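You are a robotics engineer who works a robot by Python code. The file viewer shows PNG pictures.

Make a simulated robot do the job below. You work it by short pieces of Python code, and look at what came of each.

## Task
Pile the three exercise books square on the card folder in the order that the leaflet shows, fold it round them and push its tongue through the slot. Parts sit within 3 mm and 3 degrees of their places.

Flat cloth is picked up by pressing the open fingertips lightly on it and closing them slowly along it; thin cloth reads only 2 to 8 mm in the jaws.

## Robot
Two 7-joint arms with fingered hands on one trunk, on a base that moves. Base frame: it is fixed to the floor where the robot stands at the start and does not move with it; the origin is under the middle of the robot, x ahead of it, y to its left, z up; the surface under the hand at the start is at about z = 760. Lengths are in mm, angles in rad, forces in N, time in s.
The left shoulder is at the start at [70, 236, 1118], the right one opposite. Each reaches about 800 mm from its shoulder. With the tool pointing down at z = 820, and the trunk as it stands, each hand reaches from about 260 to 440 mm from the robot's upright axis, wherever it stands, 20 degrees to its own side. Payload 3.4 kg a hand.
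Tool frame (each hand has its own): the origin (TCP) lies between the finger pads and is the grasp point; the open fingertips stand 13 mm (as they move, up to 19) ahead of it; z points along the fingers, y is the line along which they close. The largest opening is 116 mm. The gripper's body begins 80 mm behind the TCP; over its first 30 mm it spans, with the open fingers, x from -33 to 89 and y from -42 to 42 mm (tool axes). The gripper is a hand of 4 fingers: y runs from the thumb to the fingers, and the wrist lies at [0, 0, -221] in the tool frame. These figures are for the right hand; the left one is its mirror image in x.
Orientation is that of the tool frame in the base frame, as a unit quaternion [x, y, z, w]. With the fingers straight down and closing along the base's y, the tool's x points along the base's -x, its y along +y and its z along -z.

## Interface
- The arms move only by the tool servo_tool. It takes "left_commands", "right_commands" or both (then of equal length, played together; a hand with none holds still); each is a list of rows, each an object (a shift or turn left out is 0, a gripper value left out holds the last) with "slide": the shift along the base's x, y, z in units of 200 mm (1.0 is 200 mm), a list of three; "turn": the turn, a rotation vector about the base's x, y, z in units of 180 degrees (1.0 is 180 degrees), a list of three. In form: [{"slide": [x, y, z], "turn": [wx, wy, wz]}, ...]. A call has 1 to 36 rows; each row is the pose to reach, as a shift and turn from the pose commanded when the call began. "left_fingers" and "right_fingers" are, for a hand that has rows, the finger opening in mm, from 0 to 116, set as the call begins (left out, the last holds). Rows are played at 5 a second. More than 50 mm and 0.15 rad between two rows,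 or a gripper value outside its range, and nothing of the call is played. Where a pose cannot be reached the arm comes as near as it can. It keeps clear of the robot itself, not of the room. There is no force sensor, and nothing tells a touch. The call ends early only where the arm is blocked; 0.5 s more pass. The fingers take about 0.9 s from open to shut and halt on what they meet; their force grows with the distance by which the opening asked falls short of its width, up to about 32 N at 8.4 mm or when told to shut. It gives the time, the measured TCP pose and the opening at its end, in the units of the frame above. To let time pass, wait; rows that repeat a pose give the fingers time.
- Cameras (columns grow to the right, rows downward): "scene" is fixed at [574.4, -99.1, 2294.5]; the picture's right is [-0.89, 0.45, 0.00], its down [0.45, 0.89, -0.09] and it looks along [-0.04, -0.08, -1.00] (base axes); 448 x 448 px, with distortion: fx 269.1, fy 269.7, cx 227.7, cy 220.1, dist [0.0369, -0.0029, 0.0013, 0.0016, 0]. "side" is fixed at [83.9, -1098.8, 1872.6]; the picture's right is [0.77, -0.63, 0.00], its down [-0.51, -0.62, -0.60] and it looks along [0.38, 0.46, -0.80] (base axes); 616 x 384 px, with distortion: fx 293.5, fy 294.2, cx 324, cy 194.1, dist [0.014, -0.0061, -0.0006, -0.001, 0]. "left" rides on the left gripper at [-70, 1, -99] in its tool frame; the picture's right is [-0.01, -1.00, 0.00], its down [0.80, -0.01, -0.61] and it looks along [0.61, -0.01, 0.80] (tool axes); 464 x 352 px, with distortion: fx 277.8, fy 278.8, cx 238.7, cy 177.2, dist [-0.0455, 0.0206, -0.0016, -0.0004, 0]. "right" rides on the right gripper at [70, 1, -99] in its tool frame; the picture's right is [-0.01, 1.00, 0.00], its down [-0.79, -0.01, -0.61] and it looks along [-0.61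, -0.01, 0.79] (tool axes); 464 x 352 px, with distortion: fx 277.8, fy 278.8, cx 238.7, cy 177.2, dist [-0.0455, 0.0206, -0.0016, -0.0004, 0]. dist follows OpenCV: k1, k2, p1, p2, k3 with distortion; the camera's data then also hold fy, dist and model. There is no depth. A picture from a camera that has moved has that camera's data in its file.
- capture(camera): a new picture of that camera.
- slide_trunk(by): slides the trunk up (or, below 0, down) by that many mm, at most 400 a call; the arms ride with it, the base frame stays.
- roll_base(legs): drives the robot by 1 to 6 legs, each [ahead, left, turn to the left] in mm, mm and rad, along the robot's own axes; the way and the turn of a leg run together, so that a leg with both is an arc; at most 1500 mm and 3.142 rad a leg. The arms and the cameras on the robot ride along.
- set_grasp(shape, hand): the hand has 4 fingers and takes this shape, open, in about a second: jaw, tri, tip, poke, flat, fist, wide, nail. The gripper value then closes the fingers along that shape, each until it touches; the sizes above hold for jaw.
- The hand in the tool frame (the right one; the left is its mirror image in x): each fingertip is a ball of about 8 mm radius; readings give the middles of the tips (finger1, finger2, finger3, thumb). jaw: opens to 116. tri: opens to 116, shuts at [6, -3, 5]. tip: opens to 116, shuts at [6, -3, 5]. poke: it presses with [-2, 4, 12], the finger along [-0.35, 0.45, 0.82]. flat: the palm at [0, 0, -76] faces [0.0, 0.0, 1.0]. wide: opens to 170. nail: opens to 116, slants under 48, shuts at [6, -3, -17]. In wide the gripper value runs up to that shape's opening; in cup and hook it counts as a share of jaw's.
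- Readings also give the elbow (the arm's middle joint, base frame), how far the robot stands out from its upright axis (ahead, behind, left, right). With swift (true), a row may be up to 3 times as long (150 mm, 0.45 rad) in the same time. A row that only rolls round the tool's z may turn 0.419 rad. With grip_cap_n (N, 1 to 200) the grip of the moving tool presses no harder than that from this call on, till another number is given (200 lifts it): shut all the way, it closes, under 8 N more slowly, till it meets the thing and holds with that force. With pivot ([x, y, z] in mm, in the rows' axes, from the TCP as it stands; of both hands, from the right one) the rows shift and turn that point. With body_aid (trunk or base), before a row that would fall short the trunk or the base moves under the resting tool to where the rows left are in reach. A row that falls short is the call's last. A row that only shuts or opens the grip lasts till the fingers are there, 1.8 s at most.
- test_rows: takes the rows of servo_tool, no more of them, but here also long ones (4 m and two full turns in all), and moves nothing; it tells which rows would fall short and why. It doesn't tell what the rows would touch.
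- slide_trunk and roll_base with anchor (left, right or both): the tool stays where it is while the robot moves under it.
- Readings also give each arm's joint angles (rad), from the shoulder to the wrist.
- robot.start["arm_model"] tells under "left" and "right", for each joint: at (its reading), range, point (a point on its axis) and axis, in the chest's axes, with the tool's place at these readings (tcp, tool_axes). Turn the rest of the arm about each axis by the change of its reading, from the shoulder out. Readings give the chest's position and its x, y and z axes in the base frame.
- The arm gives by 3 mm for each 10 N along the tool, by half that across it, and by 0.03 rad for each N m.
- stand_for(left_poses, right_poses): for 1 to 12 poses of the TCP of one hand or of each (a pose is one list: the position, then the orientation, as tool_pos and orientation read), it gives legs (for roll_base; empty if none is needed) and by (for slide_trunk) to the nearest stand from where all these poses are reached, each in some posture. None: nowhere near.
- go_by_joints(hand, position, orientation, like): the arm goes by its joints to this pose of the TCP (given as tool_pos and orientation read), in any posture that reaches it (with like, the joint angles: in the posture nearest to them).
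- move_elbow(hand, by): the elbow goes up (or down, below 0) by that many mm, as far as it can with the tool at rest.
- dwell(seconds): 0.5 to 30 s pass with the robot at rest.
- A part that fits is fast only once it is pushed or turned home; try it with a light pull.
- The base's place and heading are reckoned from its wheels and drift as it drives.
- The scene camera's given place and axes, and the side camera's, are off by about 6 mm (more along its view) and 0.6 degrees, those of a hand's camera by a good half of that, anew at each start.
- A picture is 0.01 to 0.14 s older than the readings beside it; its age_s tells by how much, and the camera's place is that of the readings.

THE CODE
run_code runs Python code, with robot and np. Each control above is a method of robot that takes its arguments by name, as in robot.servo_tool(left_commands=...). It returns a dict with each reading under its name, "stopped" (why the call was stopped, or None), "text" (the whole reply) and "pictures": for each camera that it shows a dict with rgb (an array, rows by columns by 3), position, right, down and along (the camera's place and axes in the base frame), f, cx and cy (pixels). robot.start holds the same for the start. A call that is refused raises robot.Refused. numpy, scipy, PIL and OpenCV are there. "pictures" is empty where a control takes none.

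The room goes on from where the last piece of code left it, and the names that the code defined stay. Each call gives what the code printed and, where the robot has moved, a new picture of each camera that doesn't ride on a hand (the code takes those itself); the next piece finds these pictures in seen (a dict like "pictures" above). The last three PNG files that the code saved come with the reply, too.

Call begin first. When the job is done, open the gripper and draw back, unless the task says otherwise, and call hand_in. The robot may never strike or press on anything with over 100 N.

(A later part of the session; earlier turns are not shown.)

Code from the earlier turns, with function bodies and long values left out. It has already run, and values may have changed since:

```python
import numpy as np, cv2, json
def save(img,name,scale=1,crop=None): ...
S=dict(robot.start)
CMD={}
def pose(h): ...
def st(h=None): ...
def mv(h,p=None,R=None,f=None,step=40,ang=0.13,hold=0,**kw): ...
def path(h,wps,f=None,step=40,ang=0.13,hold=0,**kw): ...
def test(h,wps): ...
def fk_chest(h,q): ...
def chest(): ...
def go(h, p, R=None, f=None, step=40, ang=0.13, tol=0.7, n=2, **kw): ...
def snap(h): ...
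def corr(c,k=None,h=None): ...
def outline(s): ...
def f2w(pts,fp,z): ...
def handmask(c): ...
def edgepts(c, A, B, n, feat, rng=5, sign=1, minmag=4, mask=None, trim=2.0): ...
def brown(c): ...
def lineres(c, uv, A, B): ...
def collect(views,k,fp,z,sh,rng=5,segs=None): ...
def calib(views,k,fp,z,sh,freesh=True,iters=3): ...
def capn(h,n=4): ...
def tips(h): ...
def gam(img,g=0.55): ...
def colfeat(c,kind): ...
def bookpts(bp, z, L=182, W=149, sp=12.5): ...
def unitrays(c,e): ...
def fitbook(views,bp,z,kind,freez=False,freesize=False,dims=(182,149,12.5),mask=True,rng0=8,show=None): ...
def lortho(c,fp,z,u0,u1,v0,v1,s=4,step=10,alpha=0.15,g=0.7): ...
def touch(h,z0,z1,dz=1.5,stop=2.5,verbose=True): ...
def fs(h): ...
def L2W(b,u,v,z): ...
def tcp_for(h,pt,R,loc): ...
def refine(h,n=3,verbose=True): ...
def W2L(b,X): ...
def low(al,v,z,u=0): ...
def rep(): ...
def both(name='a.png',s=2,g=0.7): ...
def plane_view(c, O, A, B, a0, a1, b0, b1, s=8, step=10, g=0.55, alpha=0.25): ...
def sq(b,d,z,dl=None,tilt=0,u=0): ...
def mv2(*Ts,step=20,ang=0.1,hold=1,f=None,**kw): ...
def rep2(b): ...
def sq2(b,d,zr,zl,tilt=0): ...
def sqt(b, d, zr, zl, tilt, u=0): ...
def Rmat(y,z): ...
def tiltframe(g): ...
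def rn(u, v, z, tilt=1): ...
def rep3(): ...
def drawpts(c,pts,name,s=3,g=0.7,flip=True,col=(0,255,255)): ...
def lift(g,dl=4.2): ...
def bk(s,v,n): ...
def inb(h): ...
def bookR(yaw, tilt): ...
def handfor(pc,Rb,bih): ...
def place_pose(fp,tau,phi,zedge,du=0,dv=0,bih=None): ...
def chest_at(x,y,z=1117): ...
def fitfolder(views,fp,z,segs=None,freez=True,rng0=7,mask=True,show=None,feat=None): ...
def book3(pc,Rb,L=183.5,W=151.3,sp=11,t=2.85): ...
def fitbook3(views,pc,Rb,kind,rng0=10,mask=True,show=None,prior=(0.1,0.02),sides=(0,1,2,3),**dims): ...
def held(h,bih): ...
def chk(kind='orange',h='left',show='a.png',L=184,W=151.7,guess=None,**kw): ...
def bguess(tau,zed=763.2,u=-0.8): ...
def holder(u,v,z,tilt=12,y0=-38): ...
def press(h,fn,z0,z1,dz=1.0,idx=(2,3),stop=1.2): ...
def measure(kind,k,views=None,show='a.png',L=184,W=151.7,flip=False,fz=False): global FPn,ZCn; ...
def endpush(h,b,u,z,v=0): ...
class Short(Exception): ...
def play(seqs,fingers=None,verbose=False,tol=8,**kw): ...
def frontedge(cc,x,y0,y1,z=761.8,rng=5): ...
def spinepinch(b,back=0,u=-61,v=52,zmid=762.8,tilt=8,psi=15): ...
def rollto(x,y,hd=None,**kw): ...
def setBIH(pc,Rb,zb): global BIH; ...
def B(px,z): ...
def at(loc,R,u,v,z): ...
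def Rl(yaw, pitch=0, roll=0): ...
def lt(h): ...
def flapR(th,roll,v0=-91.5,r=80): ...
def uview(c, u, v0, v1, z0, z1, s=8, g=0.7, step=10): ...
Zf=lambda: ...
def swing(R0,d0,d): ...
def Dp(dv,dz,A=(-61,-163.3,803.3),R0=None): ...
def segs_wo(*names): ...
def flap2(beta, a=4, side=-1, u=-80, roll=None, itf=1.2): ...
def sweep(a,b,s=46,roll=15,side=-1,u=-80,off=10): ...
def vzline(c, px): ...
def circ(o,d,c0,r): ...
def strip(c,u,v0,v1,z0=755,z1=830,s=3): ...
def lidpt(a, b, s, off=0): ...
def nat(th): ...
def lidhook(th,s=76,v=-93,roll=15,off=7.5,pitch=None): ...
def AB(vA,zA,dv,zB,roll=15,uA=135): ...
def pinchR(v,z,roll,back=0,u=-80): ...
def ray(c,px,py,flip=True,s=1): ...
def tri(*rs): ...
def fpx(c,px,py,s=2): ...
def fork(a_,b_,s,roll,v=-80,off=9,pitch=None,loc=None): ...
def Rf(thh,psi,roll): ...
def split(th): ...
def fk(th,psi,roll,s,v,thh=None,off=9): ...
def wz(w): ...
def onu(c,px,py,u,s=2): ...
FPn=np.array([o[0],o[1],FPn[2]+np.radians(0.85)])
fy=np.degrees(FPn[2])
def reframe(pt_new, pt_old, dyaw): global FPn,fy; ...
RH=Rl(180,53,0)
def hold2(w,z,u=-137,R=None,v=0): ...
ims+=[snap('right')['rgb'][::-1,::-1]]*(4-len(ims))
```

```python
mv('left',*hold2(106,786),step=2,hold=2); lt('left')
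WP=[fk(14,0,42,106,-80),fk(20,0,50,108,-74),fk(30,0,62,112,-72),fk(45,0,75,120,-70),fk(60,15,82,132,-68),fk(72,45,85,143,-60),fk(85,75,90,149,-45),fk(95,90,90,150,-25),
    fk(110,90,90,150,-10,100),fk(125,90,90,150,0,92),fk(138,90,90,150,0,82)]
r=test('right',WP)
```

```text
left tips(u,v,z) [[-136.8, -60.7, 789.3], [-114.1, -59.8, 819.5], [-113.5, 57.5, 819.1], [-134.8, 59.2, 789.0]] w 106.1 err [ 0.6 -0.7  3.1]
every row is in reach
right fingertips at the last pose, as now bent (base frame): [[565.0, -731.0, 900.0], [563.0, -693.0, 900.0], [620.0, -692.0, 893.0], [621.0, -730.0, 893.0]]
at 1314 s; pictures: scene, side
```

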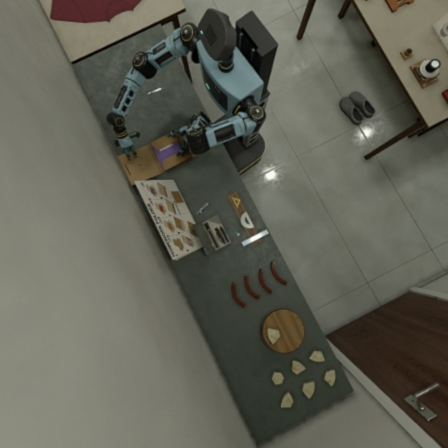

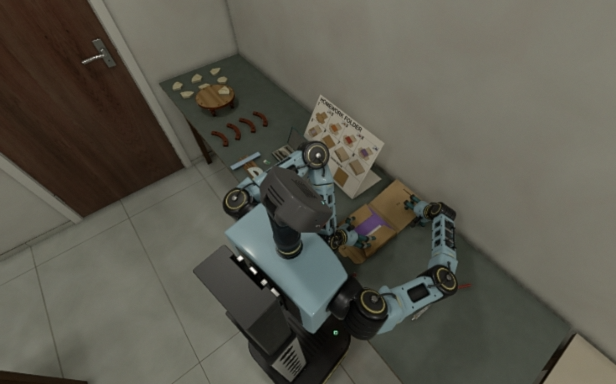

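```python
def quad(ims,name='a.png'):
    ims=[c['rgb'][::-1,::-1] for c in ims]
    while len(ims)%2: ims.append(ims[-1]*0)
    save(gam(np.vstack([np.hstack(ims[i:i+2]) for i in range(0,len(ims),2)]),0.7),name,2 if len(ims)<=4 else 1.5)
path('right',WP[:2],step=4,ang=0.04,hold=1); lt('right'); i1=[snap('left'),snap('right')]
path('right',WP[2:4],step=6,ang=0.05,hold=1); lt('right'); lt('left'); a,b=snap('left'),snap('right'); quad(i1+[a,b]); st()
```

```text
right tips(u,v,z) [[95.1, -39.0, 829.2], [130.1, -38.0, 841.6], [145.6, -74.7, 801.9], [109.7, -75.2, 788.5]] w 47.2 err [-0.4 -0.6 -0.2]
right tips(u,v,z) [[59.1, -56.9, 876.9], [85.3, -55.7, 903.2], [124.2, -71.0, 865.6], [97.4, -71.6, 838.2]] w 47.1 err [-1.5 -0.7  0.2]
left tips(u,v,z) [[-135.9, -60.5, 788.8], [-113.7, -59.9, 819.5], [-113.5, 57.4, 818.8], [-135.1, 60.3, 788.6]] w 106.1 err [ 0.7 -0.9  3. ]
left [ 598.1 -711.1  806.8] x [0.6  0.03 0.8 ] y [ 0.03 -1.    0.01] z [ 0.8   0.02 -0.6 ] w 106.1 q [ 1.84 -0.09 -2.38  2.19  0.52 -1.42  0.95] el [ 496.4 -527.6 1171. ]
right [ 822.  -753.4  868.3] x [-0.71 -0.01 -0.7 ] y [-0.69  0.24  0.69] z [ 0.16  0.97 -0.18] w 47.1 q [ 0.7   0.55 -0.7   1.16  2.2  -0.92 -2.3 ] el [  507.1 -1093.9   946.5]
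t 1319.6 base [201.6, -779.3, 0.19] chest [205.3, -779.9, 1116.6] out [664.0, 263.0, 296.0, 438.0]
at 1320 s; pictures: scene, side, a.png
```

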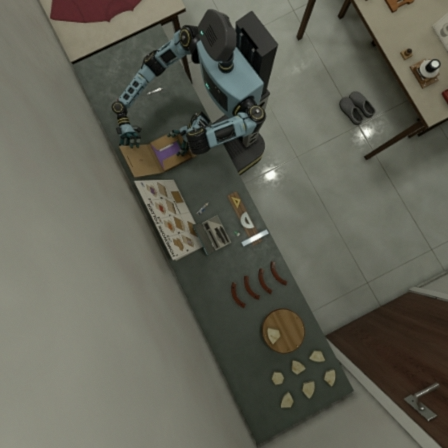

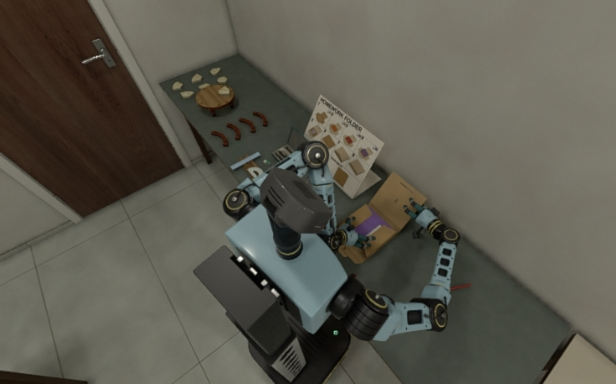

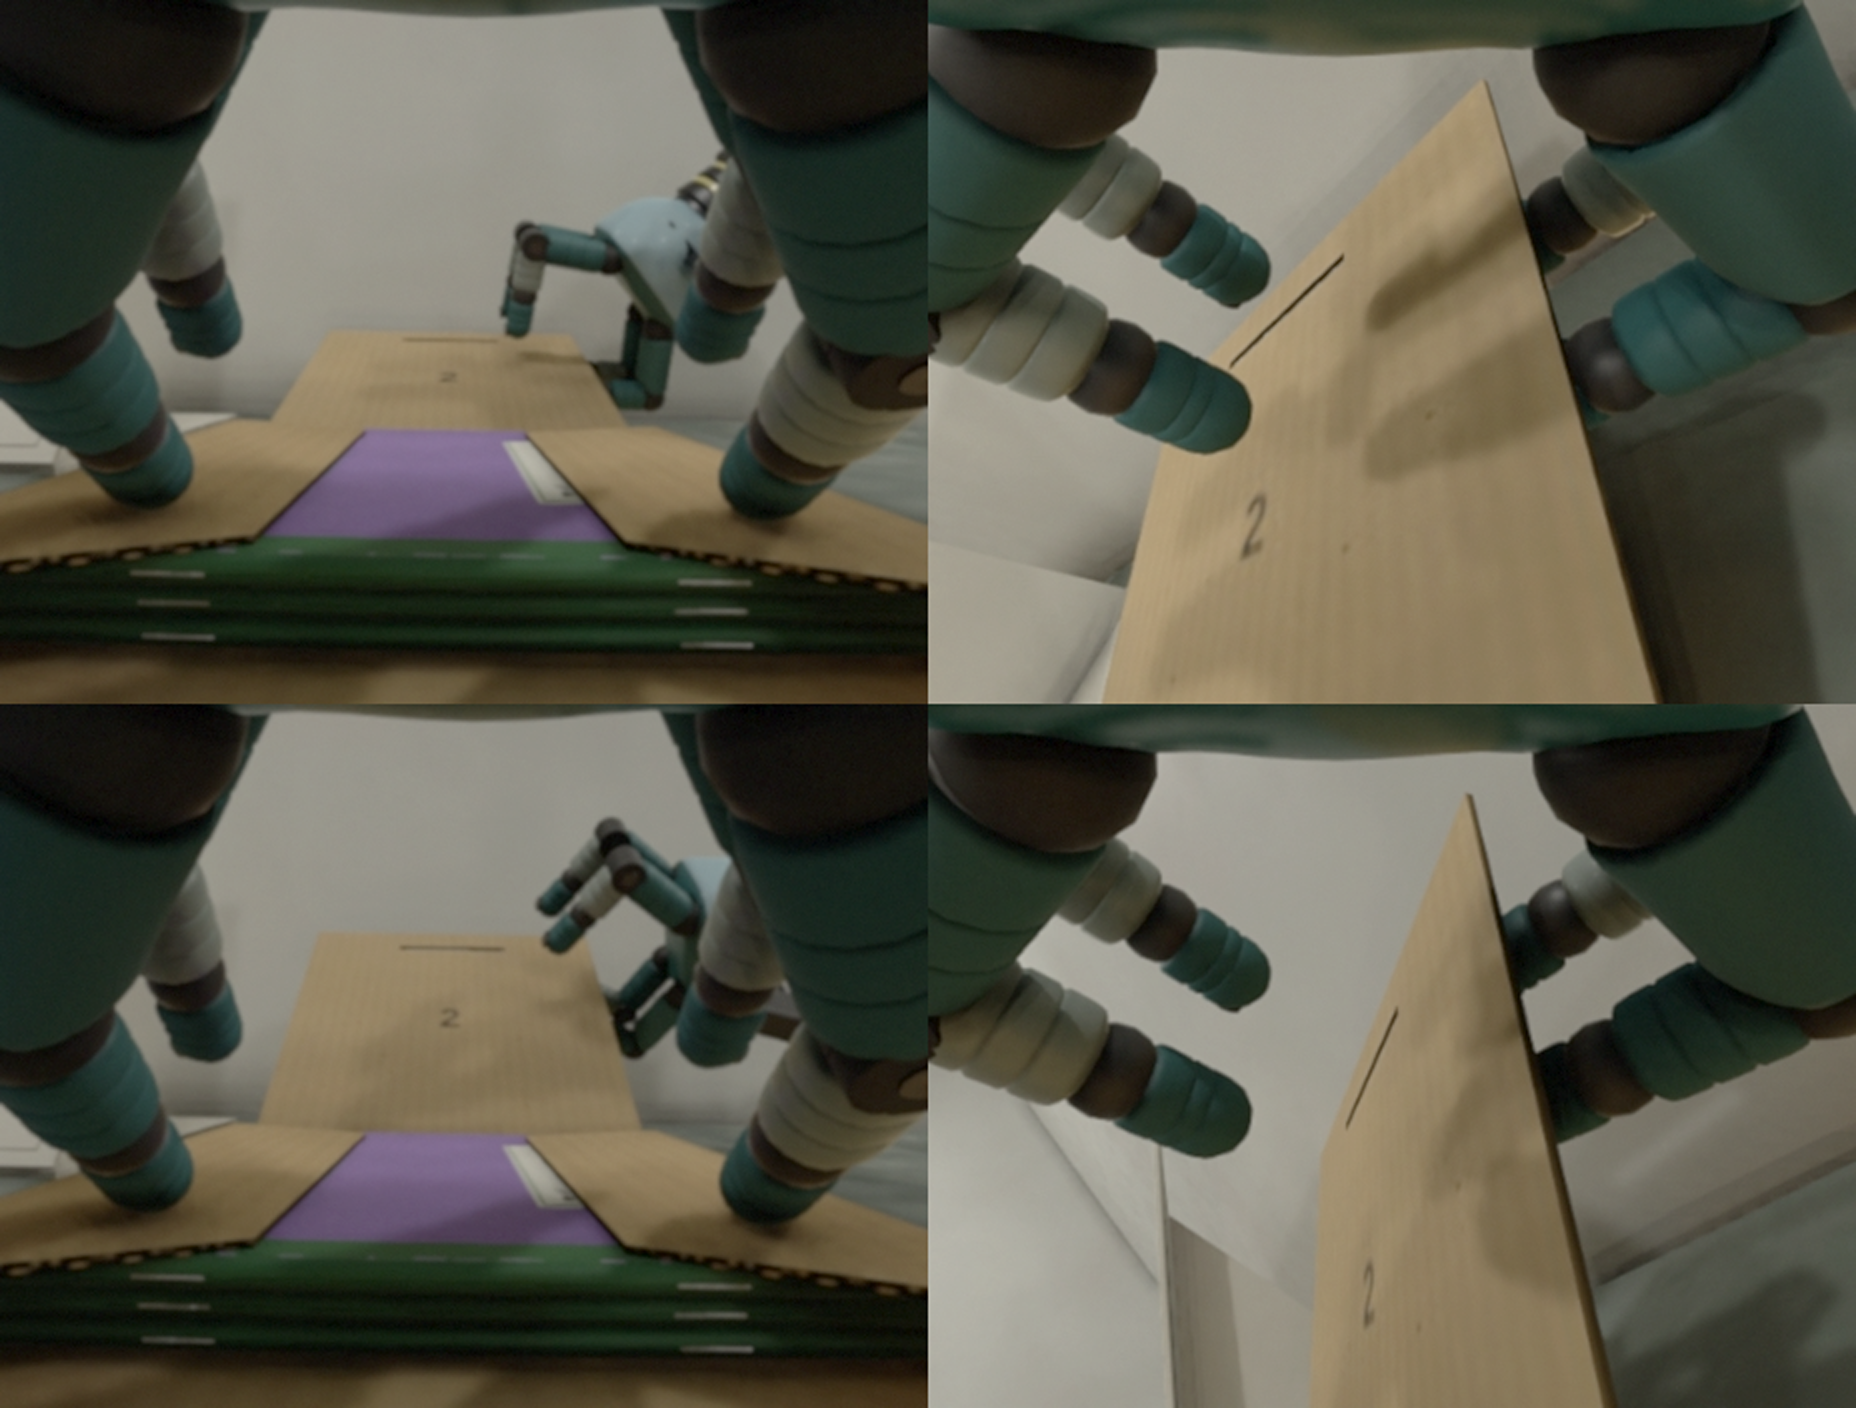

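```python
path('right',WP[4:6],step=6,ang=0.05,hold=1); lt('right'); i1=[snap('left'),snap('right')]
path('right',WP[6:7],step=6,ang=0.05,hold=1); lt('right'); lt('left'); a,b=snap('left'),snap('right'); quad(i1+[a,b]); st()
```

```text
right tips(u,v,z) [[5.9, -69.8, 916.3], [13.4, -42.8, 940.6], [68.2, -46.1, 927.7], [60.3, -73.4, 902.0]] w 47.1 err [-2.3  0.5 -0.2]
right tips(u,v,z) [[-24.9, -64.6, 931.2], [-24.7, -28.5, 939.8], [31.5, -27.5, 935.7], [31.3, -64.6, 926.2]] w 47.1 err [ 0.6 -1.2 -1.2]
left tips(u,v,z) [[-136.0, -60.4, 788.8], [-113.8, -59.8, 819.5], [-113.6, 57.5, 818.8], [-135.2, 60.4, 788.6]] w 106.1 err [ 0.6 -0.8  3. ]
left [ 598.  -711.   806.8] x [0.6  0.03 0.8 ] y [ 0.03 -1.    0.01] z [ 0.8   0.02 -0.6 ] w 106.1 q [ 1.84 -0.09 -2.38  2.19  0.52 -1.42  0.95] el [ 496.4 -527.6 1171. ]
right [ 729.9 -748.8  919.7] x [ 0.   -0.96 -0.27] y [-1.   -0.03  0.09] z [-0.09  0.26 -0.96] w 47.1 q [ 1.36  0.49 -1.21  1.44  1.55 -1.6  -2.06] el [  581.7 -1051.1  1073. ]
t 1327.0 base [201.6, -779.3, 0.19] chest [205.3, -779.5, 1116.4] out [605.0, 263.0, 296.0, 416.0]
at 1327 s; pictures: scene, side, a.png
```

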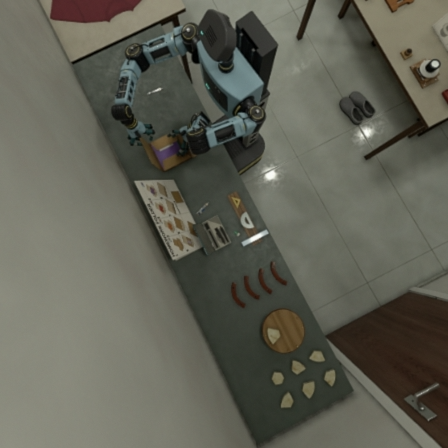

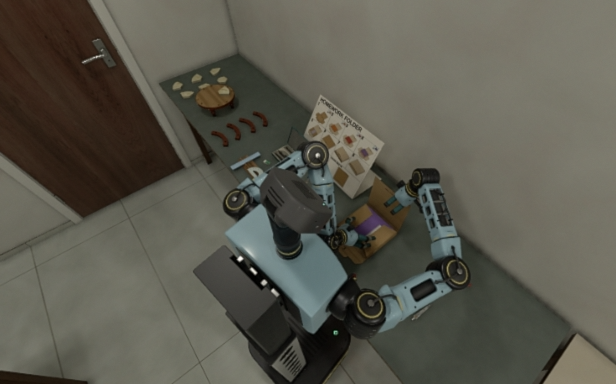

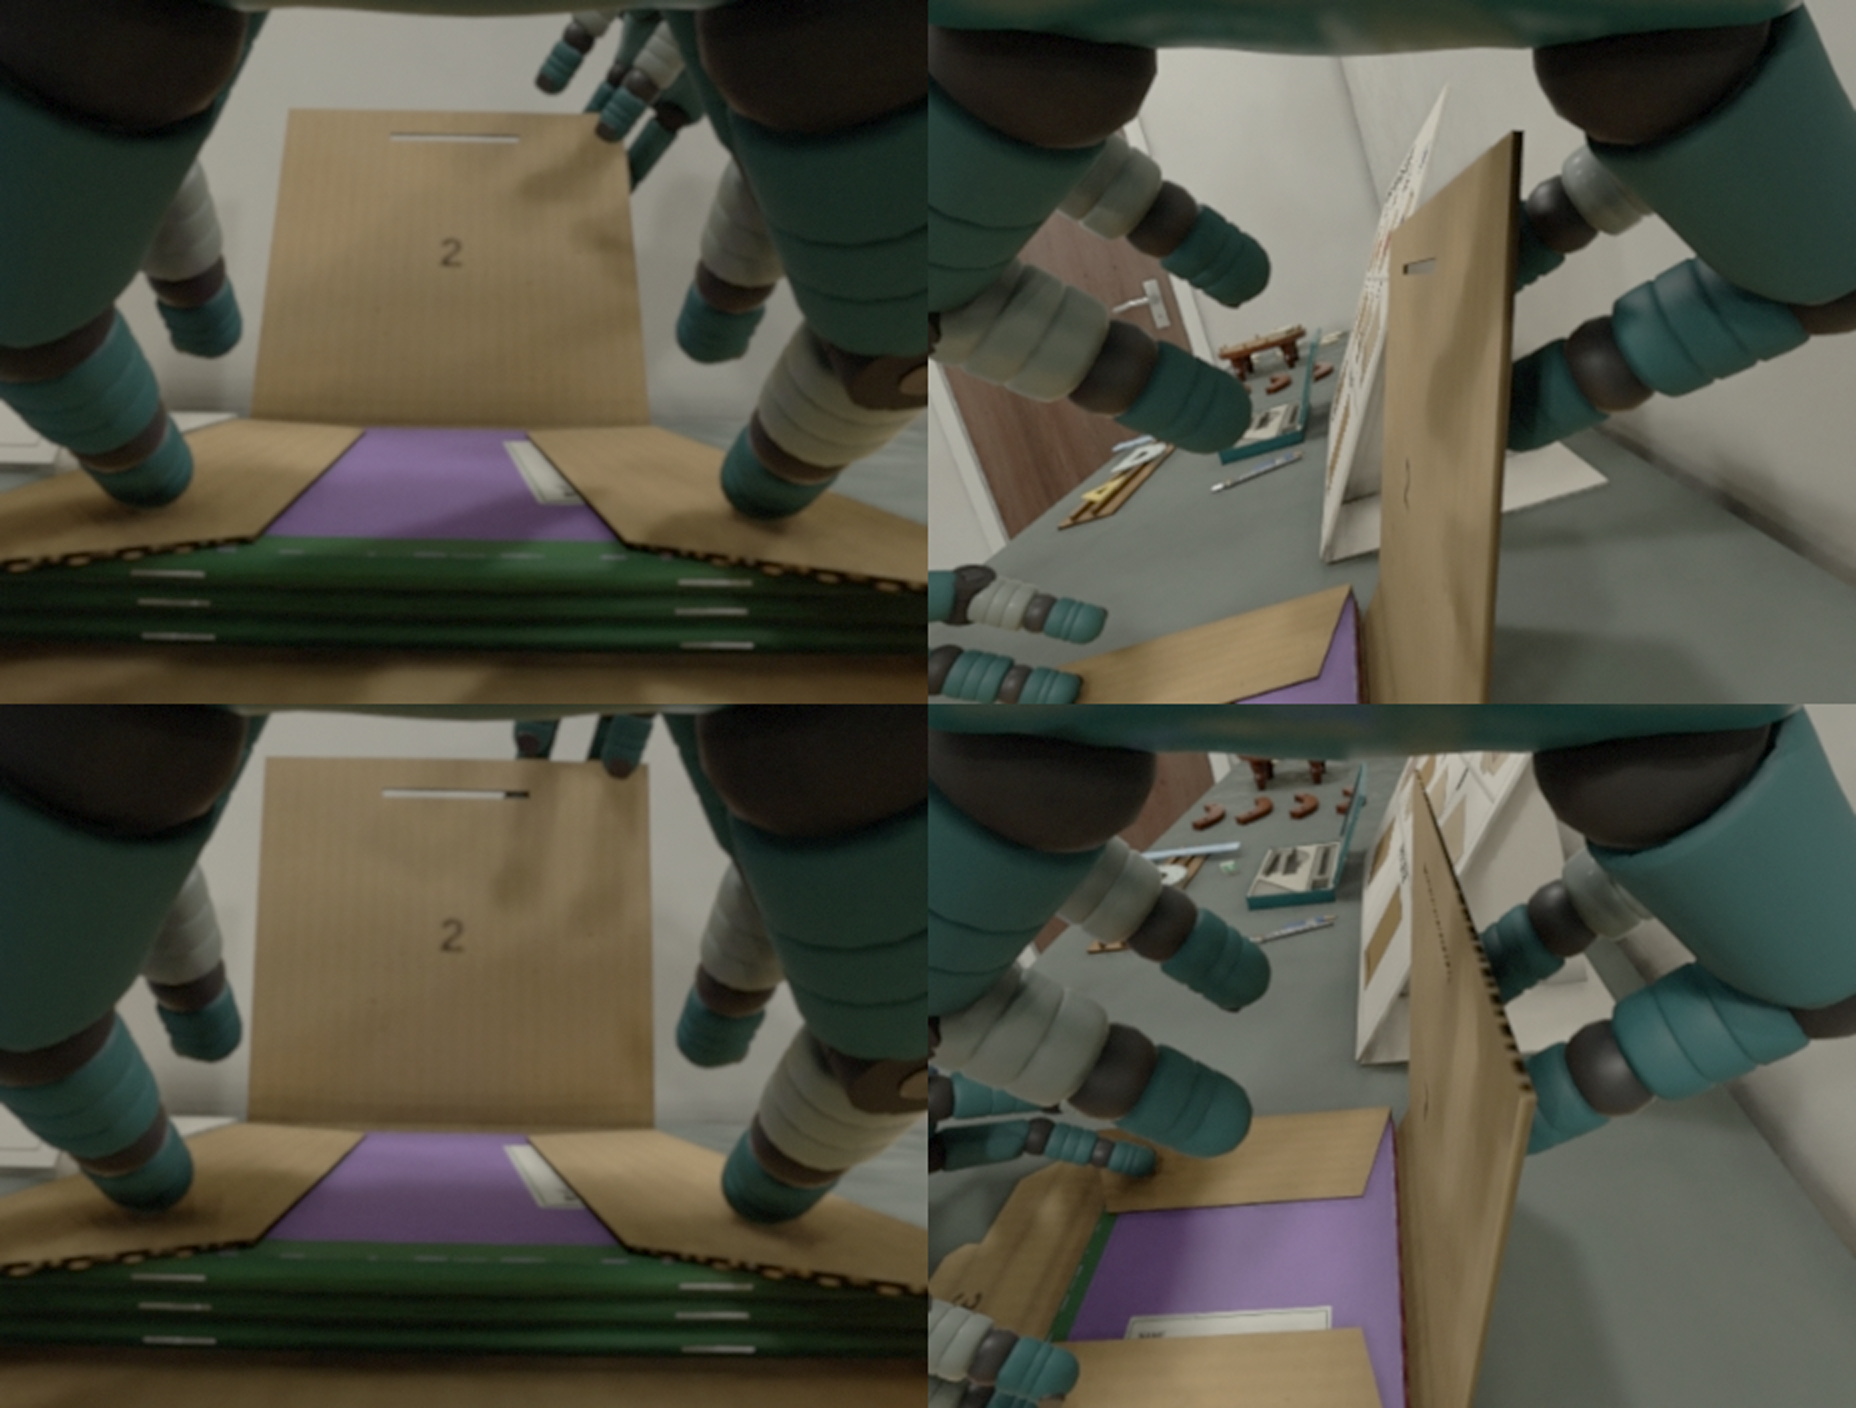

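```python
path('right',WP[7:9],step=6,ang=0.05,hold=1); lt('right'); i1=[snap('left'),snap('right')]
path('right',WP[9:10],step=5,ang=0.05,hold=1); lt('right'); lt('left'); a,b=snap('left'),snap('right'); quad(i1+[a,b]); st()
```

```text
right tips(u,v,z) [[-99.4, -30.1, 919.9], [-99.7, 7.0, 918.8], [-44.4, 8.1, 929.0], [-44.7, -29.6, 928.9]] w 47.3 err [-1.  -1.4 -0.8]
right tips(u,v,z) [[-135.6, -19.6, 912.1], [-135.9, 17.6, 911.1], [-79.7, 18.5, 913.7], [-79.2, -19.2, 913.4]] w 47.3 err [-0.6 -0.9 -0.4]
left tips(u,v,z) [[-136.0, -60.3, 788.8], [-114.0, -59.7, 819.5], [-113.6, 57.6, 818.9], [-135.0, 60.5, 788.6]] w 106.2 err [ 0.6 -0.7  3. ]
left [ 598.  -710.9  806.8] x [0.6  0.02 0.8 ] y [ 0.03 -1.    0.01] z [ 0.8   0.02 -0.6 ] w 106.2 q [ 1.83 -0.1  -2.39  2.18  0.51 -1.42  0.96] el [ 496.4 -529.4 1169.7]
right [ 619.4 -710.4  898.7] x [ 0.03 -1.   -0.01] y [-1.   -0.03 -0.03] z [ 0.03  0.01 -1.  ] w 47.3 q [ 1.38  0.34 -1.37  1.77  1.38 -1.72 -1.58] el [  587.7 -1011.8  1078.8]
t 1333.7 base [201.6, -779.3, 0.19] chest [203.5, -781.0, 1120.4] out [500.0, 263.0, 296.0, 361.0]
at 1334 s; pictures: scene, side, a.png
```

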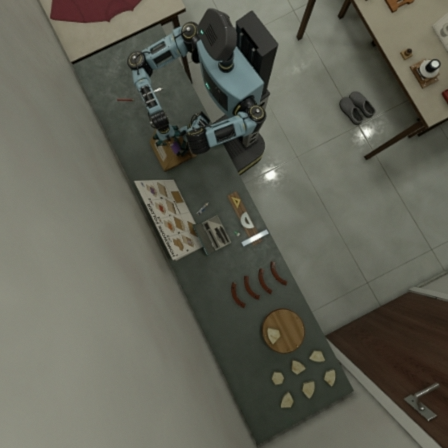

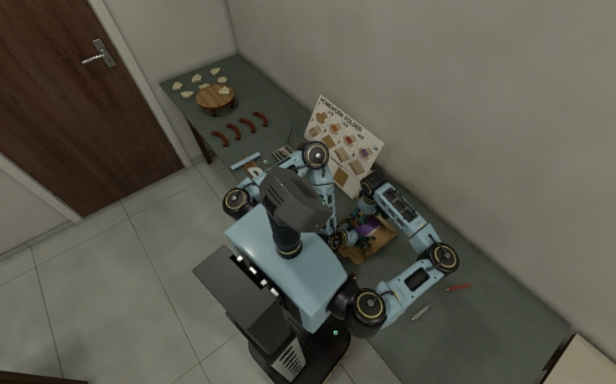

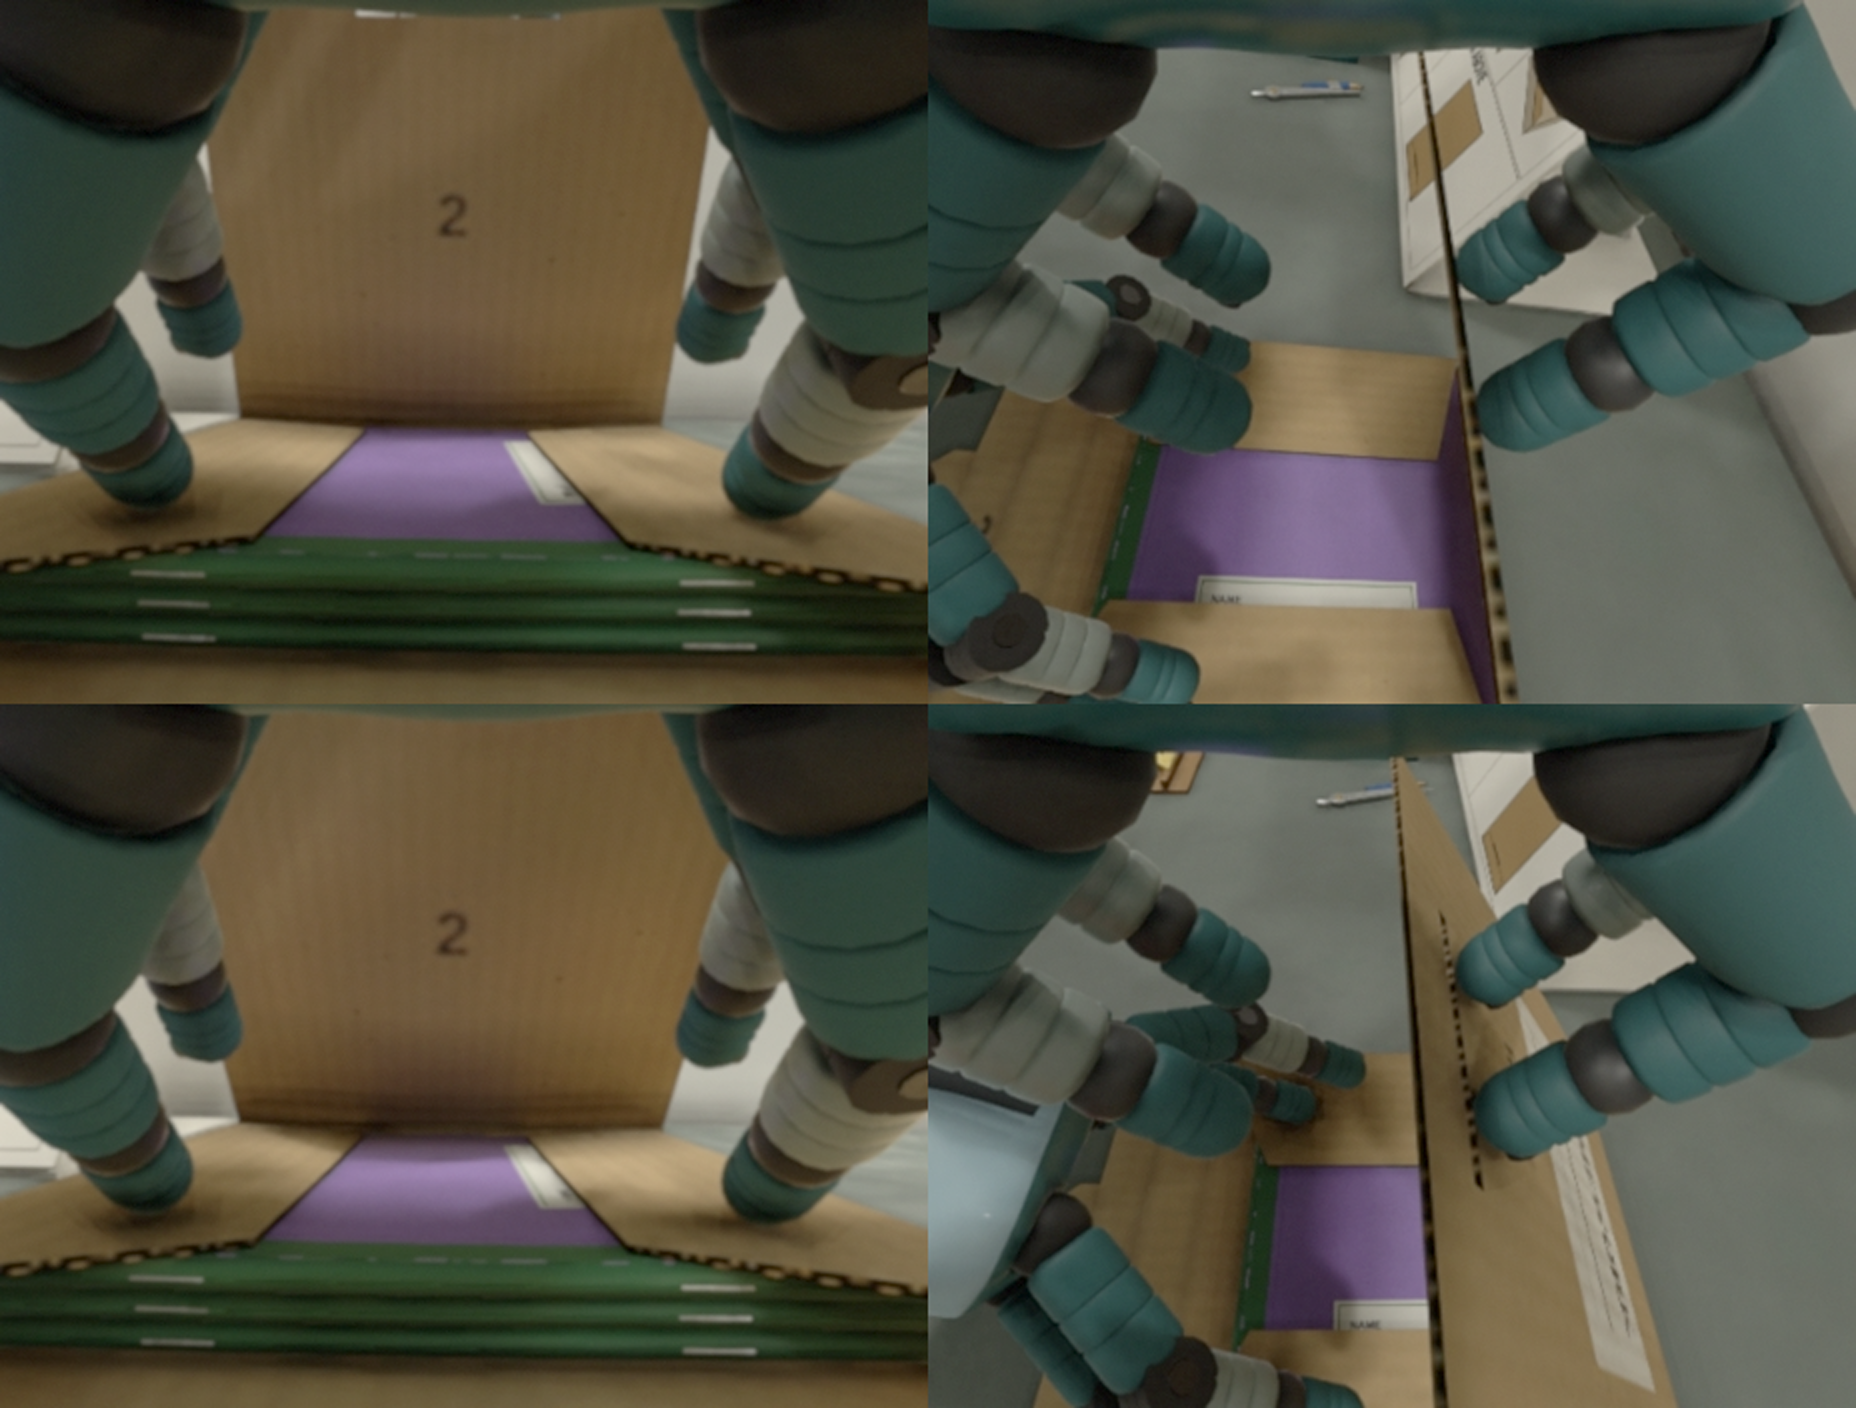

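```python
path('right',[fk(132,90,90,147,0,84),fk(140,90,90,145,0,76)],step=4,ang=0.04,hold=1); lt('right'); lt('left'); i1=[snap('left'),snap('right')]
quad(i1)
r=test('left',[hold2(106,795),hold2(106,803),hold2(106,806,-165),hold2(106,815,-200),hold2(106,830,-240,Rl(180,45,0),30)])
```

```text
right tips(u,v,z) [[-159.7, -19.2, 899.6], [-160.4, 17.9, 898.5], [-105.6, 18.9, 885.5], [-105.3, -18.4, 883.9]] w 47.7 err [ 0.  -0.6 -0.5]
left tips(u,v,z) [[-136.0, -60.3, 788.8], [-114.0, -59.7, 819.5], [-113.6, 57.6, 818.9], [-135.0, 60.5, 788.6]] w 106.2 err [ 0.6 -0.7  3. ]
left hand would fall short: row 5 (row 5: the arm would meet the robot's body; short by 49.0 mm and 0.14 rad; the last pose is in reach with the trunk moved by 100.0 mm; with body_aid the robot looks for a place from which the rows are in reach)
left fingertips at the last pose, as now bent (base frame): [[488.0, -744.0, 830.0], [515.0, -742.0, 857.0], [511.0, -624.0, 856.0], [485.0, -623.0, 830.0]]
at 1336 s; pictures: scene, side, a.png
```

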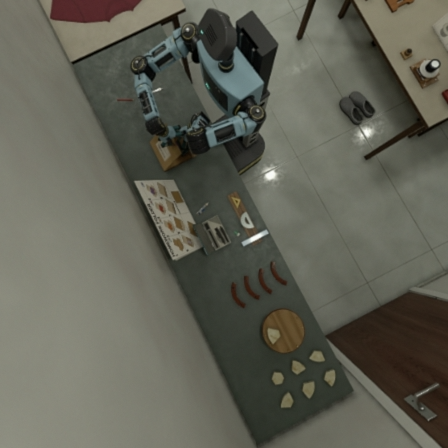

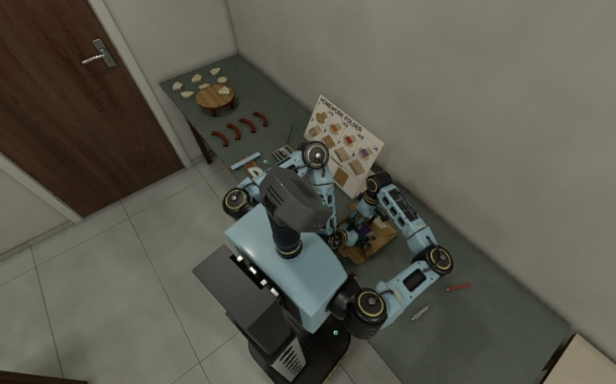

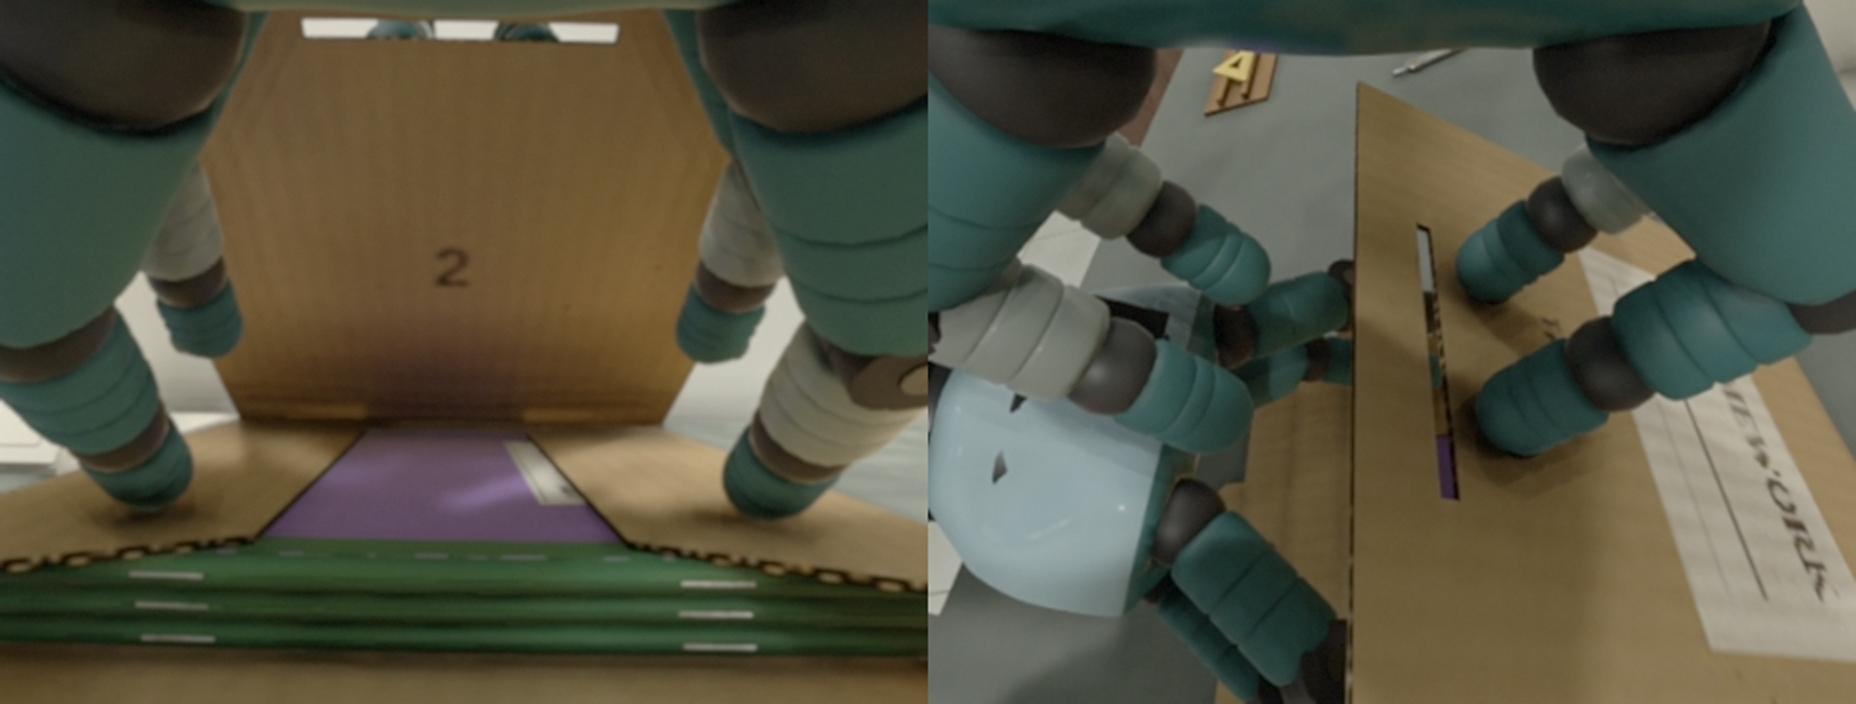

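```python
mv('right',*fk(140,90,90,145,0,65),step=4,ang=0.04,hold=1)
mv('left',*hold2(106,801,-136),step=2,hold=2); lt('left'); i1=[snap('left'),snap('right')]
path('left',[hold2(106,806,-150),hold2(106,812,-195)],step=6,hold=1); lt('left'); lt('right')
quad(i1+[snap('left'),snap('right')])
r=test('left',[hold2(106,825,-200,v=60),hold2(106,840,-200,v=130),hold2(106,850,-200,Rl(180,40,0),190)])
```

```text
left tips(u,v,z) [[-136.5, -63.2, 802.1], [-113.2, -61.1, 832.9], [-113.7, 59.9, 831.7], [-135.8, 60.7, 800.9]] w 106.0 err [ 0.1 -0.8  0.7]
left tips(u,v,z) [[-194.6, -63.2, 813.1], [-171.4, -61.1, 843.9], [-171.6, 59.9, 842.7], [-193.6, 60.7, 811.8]] w 105.9 err [ 1.1 -0.7  0.7]
right tips(u,v,z) [[-155.6, -19.8, 909.5], [-156.5, 17.3, 908.8], [-105.3, 18.4, 885.5], [-104.7, -19.3, 884.5]] w 47.2 err [ 0.3 -1.  -0.7]
left hand would fall short: row 1, 2, 3 (row 1: joint 4 at its end (1 is at the shoulder); short by 12.0 mm and 0.0 rad; the last pose is in reach with the trunk moved by 100.0 mm; with body_aid the robot looks for a place from which the rows are in reach)
left fingertips at the last pose, as now bent (base frame): [[522.0, -584.0, 851.0], [551.0, -583.0, 875.0], [548.0, -461.0, 875.0], [519.0, -461.0, 850.0]]
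at 1343 s; pictures: scene, side, a.png
```

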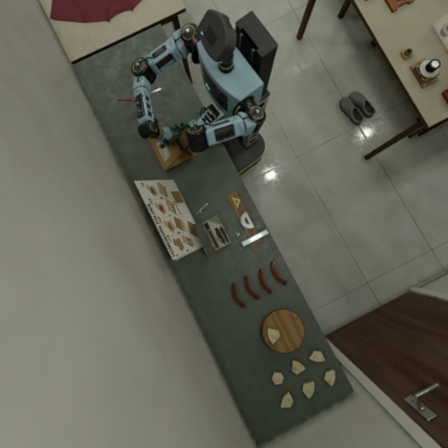

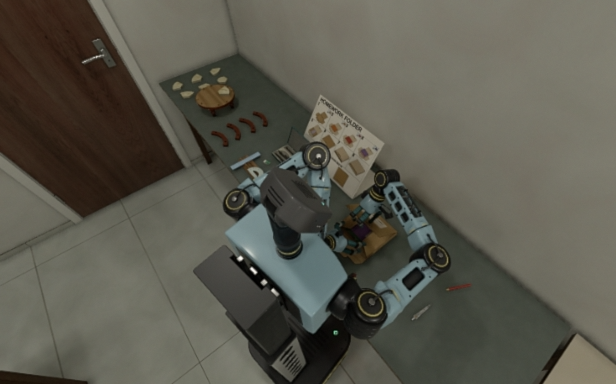

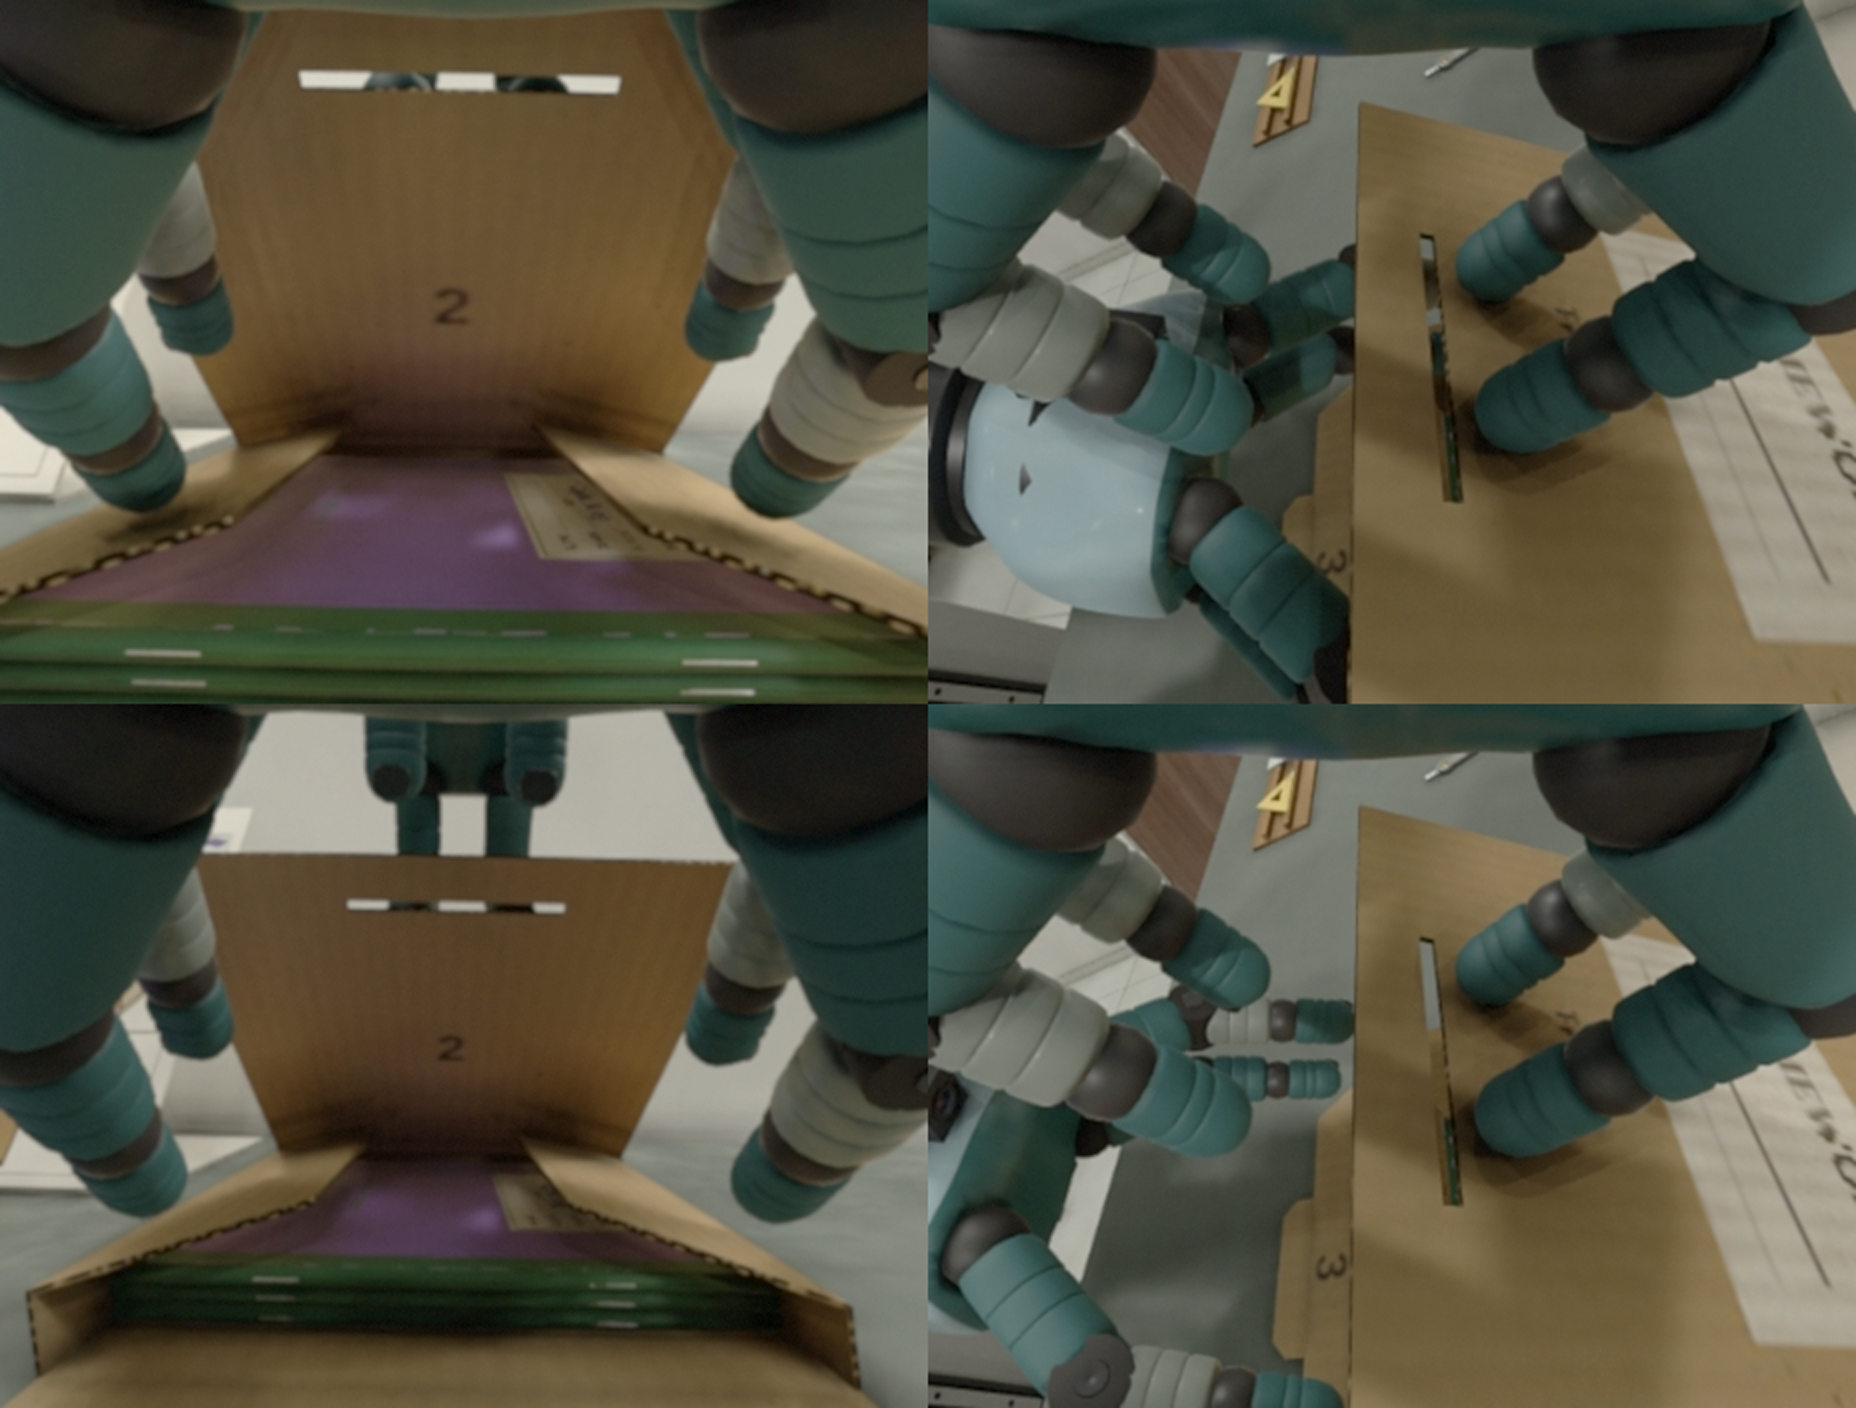

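```python
p0=pose('right')[0].copy(); c0=CMD['right']
rollto(201.6-110*np.cos(np.radians(fy)),-779.3-110*np.sin(np.radians(fy))+15,anchor='right')
print(pose('right')[0]-p0); lt('right'); lt('left'); st(); a,b=both('a.png')
```

```text
base [91.4, -769.7, 0.187]
[-2.  -2.7 -0.4]
right tips(u,v,z) [[-157.8, -22.4, 909.1], [-158.6, 14.7, 908.3], [-107.3, 15.7, 885.1], [-106.8, -22.0, 884.1]] w 47.2 err [0. 0. 0.]
left tips(u,v,z) [[-304.8, -48.2, 811.2], [-281.6, -46.2, 842.0], [-281.6, 74.8, 840.9], [-303.6, 75.7, 810.0]] w 105.9 err [0. 0. 0.]
left [ 430.  -701.3  828.6] x [0.6  0.02 0.8 ] y [ 0.03 -1.    0.01] z [ 0.8   0.02 -0.6 ] w 105.9 q [ 1.85 -0.12 -2.29  2.37  0.59 -1.6   1.02] el [ 383. -529. 1171.]
right [ 588.1 -714.2  884.2] x [ 0.02 -1.   -0.01] y [-0.91 -0.02  0.42] z [-0.42 -0.   -0.91] w 47.2 q [ 1.41  0.1  -1.34  0.84  1.66 -1.88 -2.19] el [ 470.3 -936.6 1081.6]
t 1345.5 base [91.4, -769.7, 0.187] chest [93.5, -767.2, 1116.9] out [652.0, 263.0, 295.0, 308.0]
at 1345 s; pictures: scene, side, a.png
```

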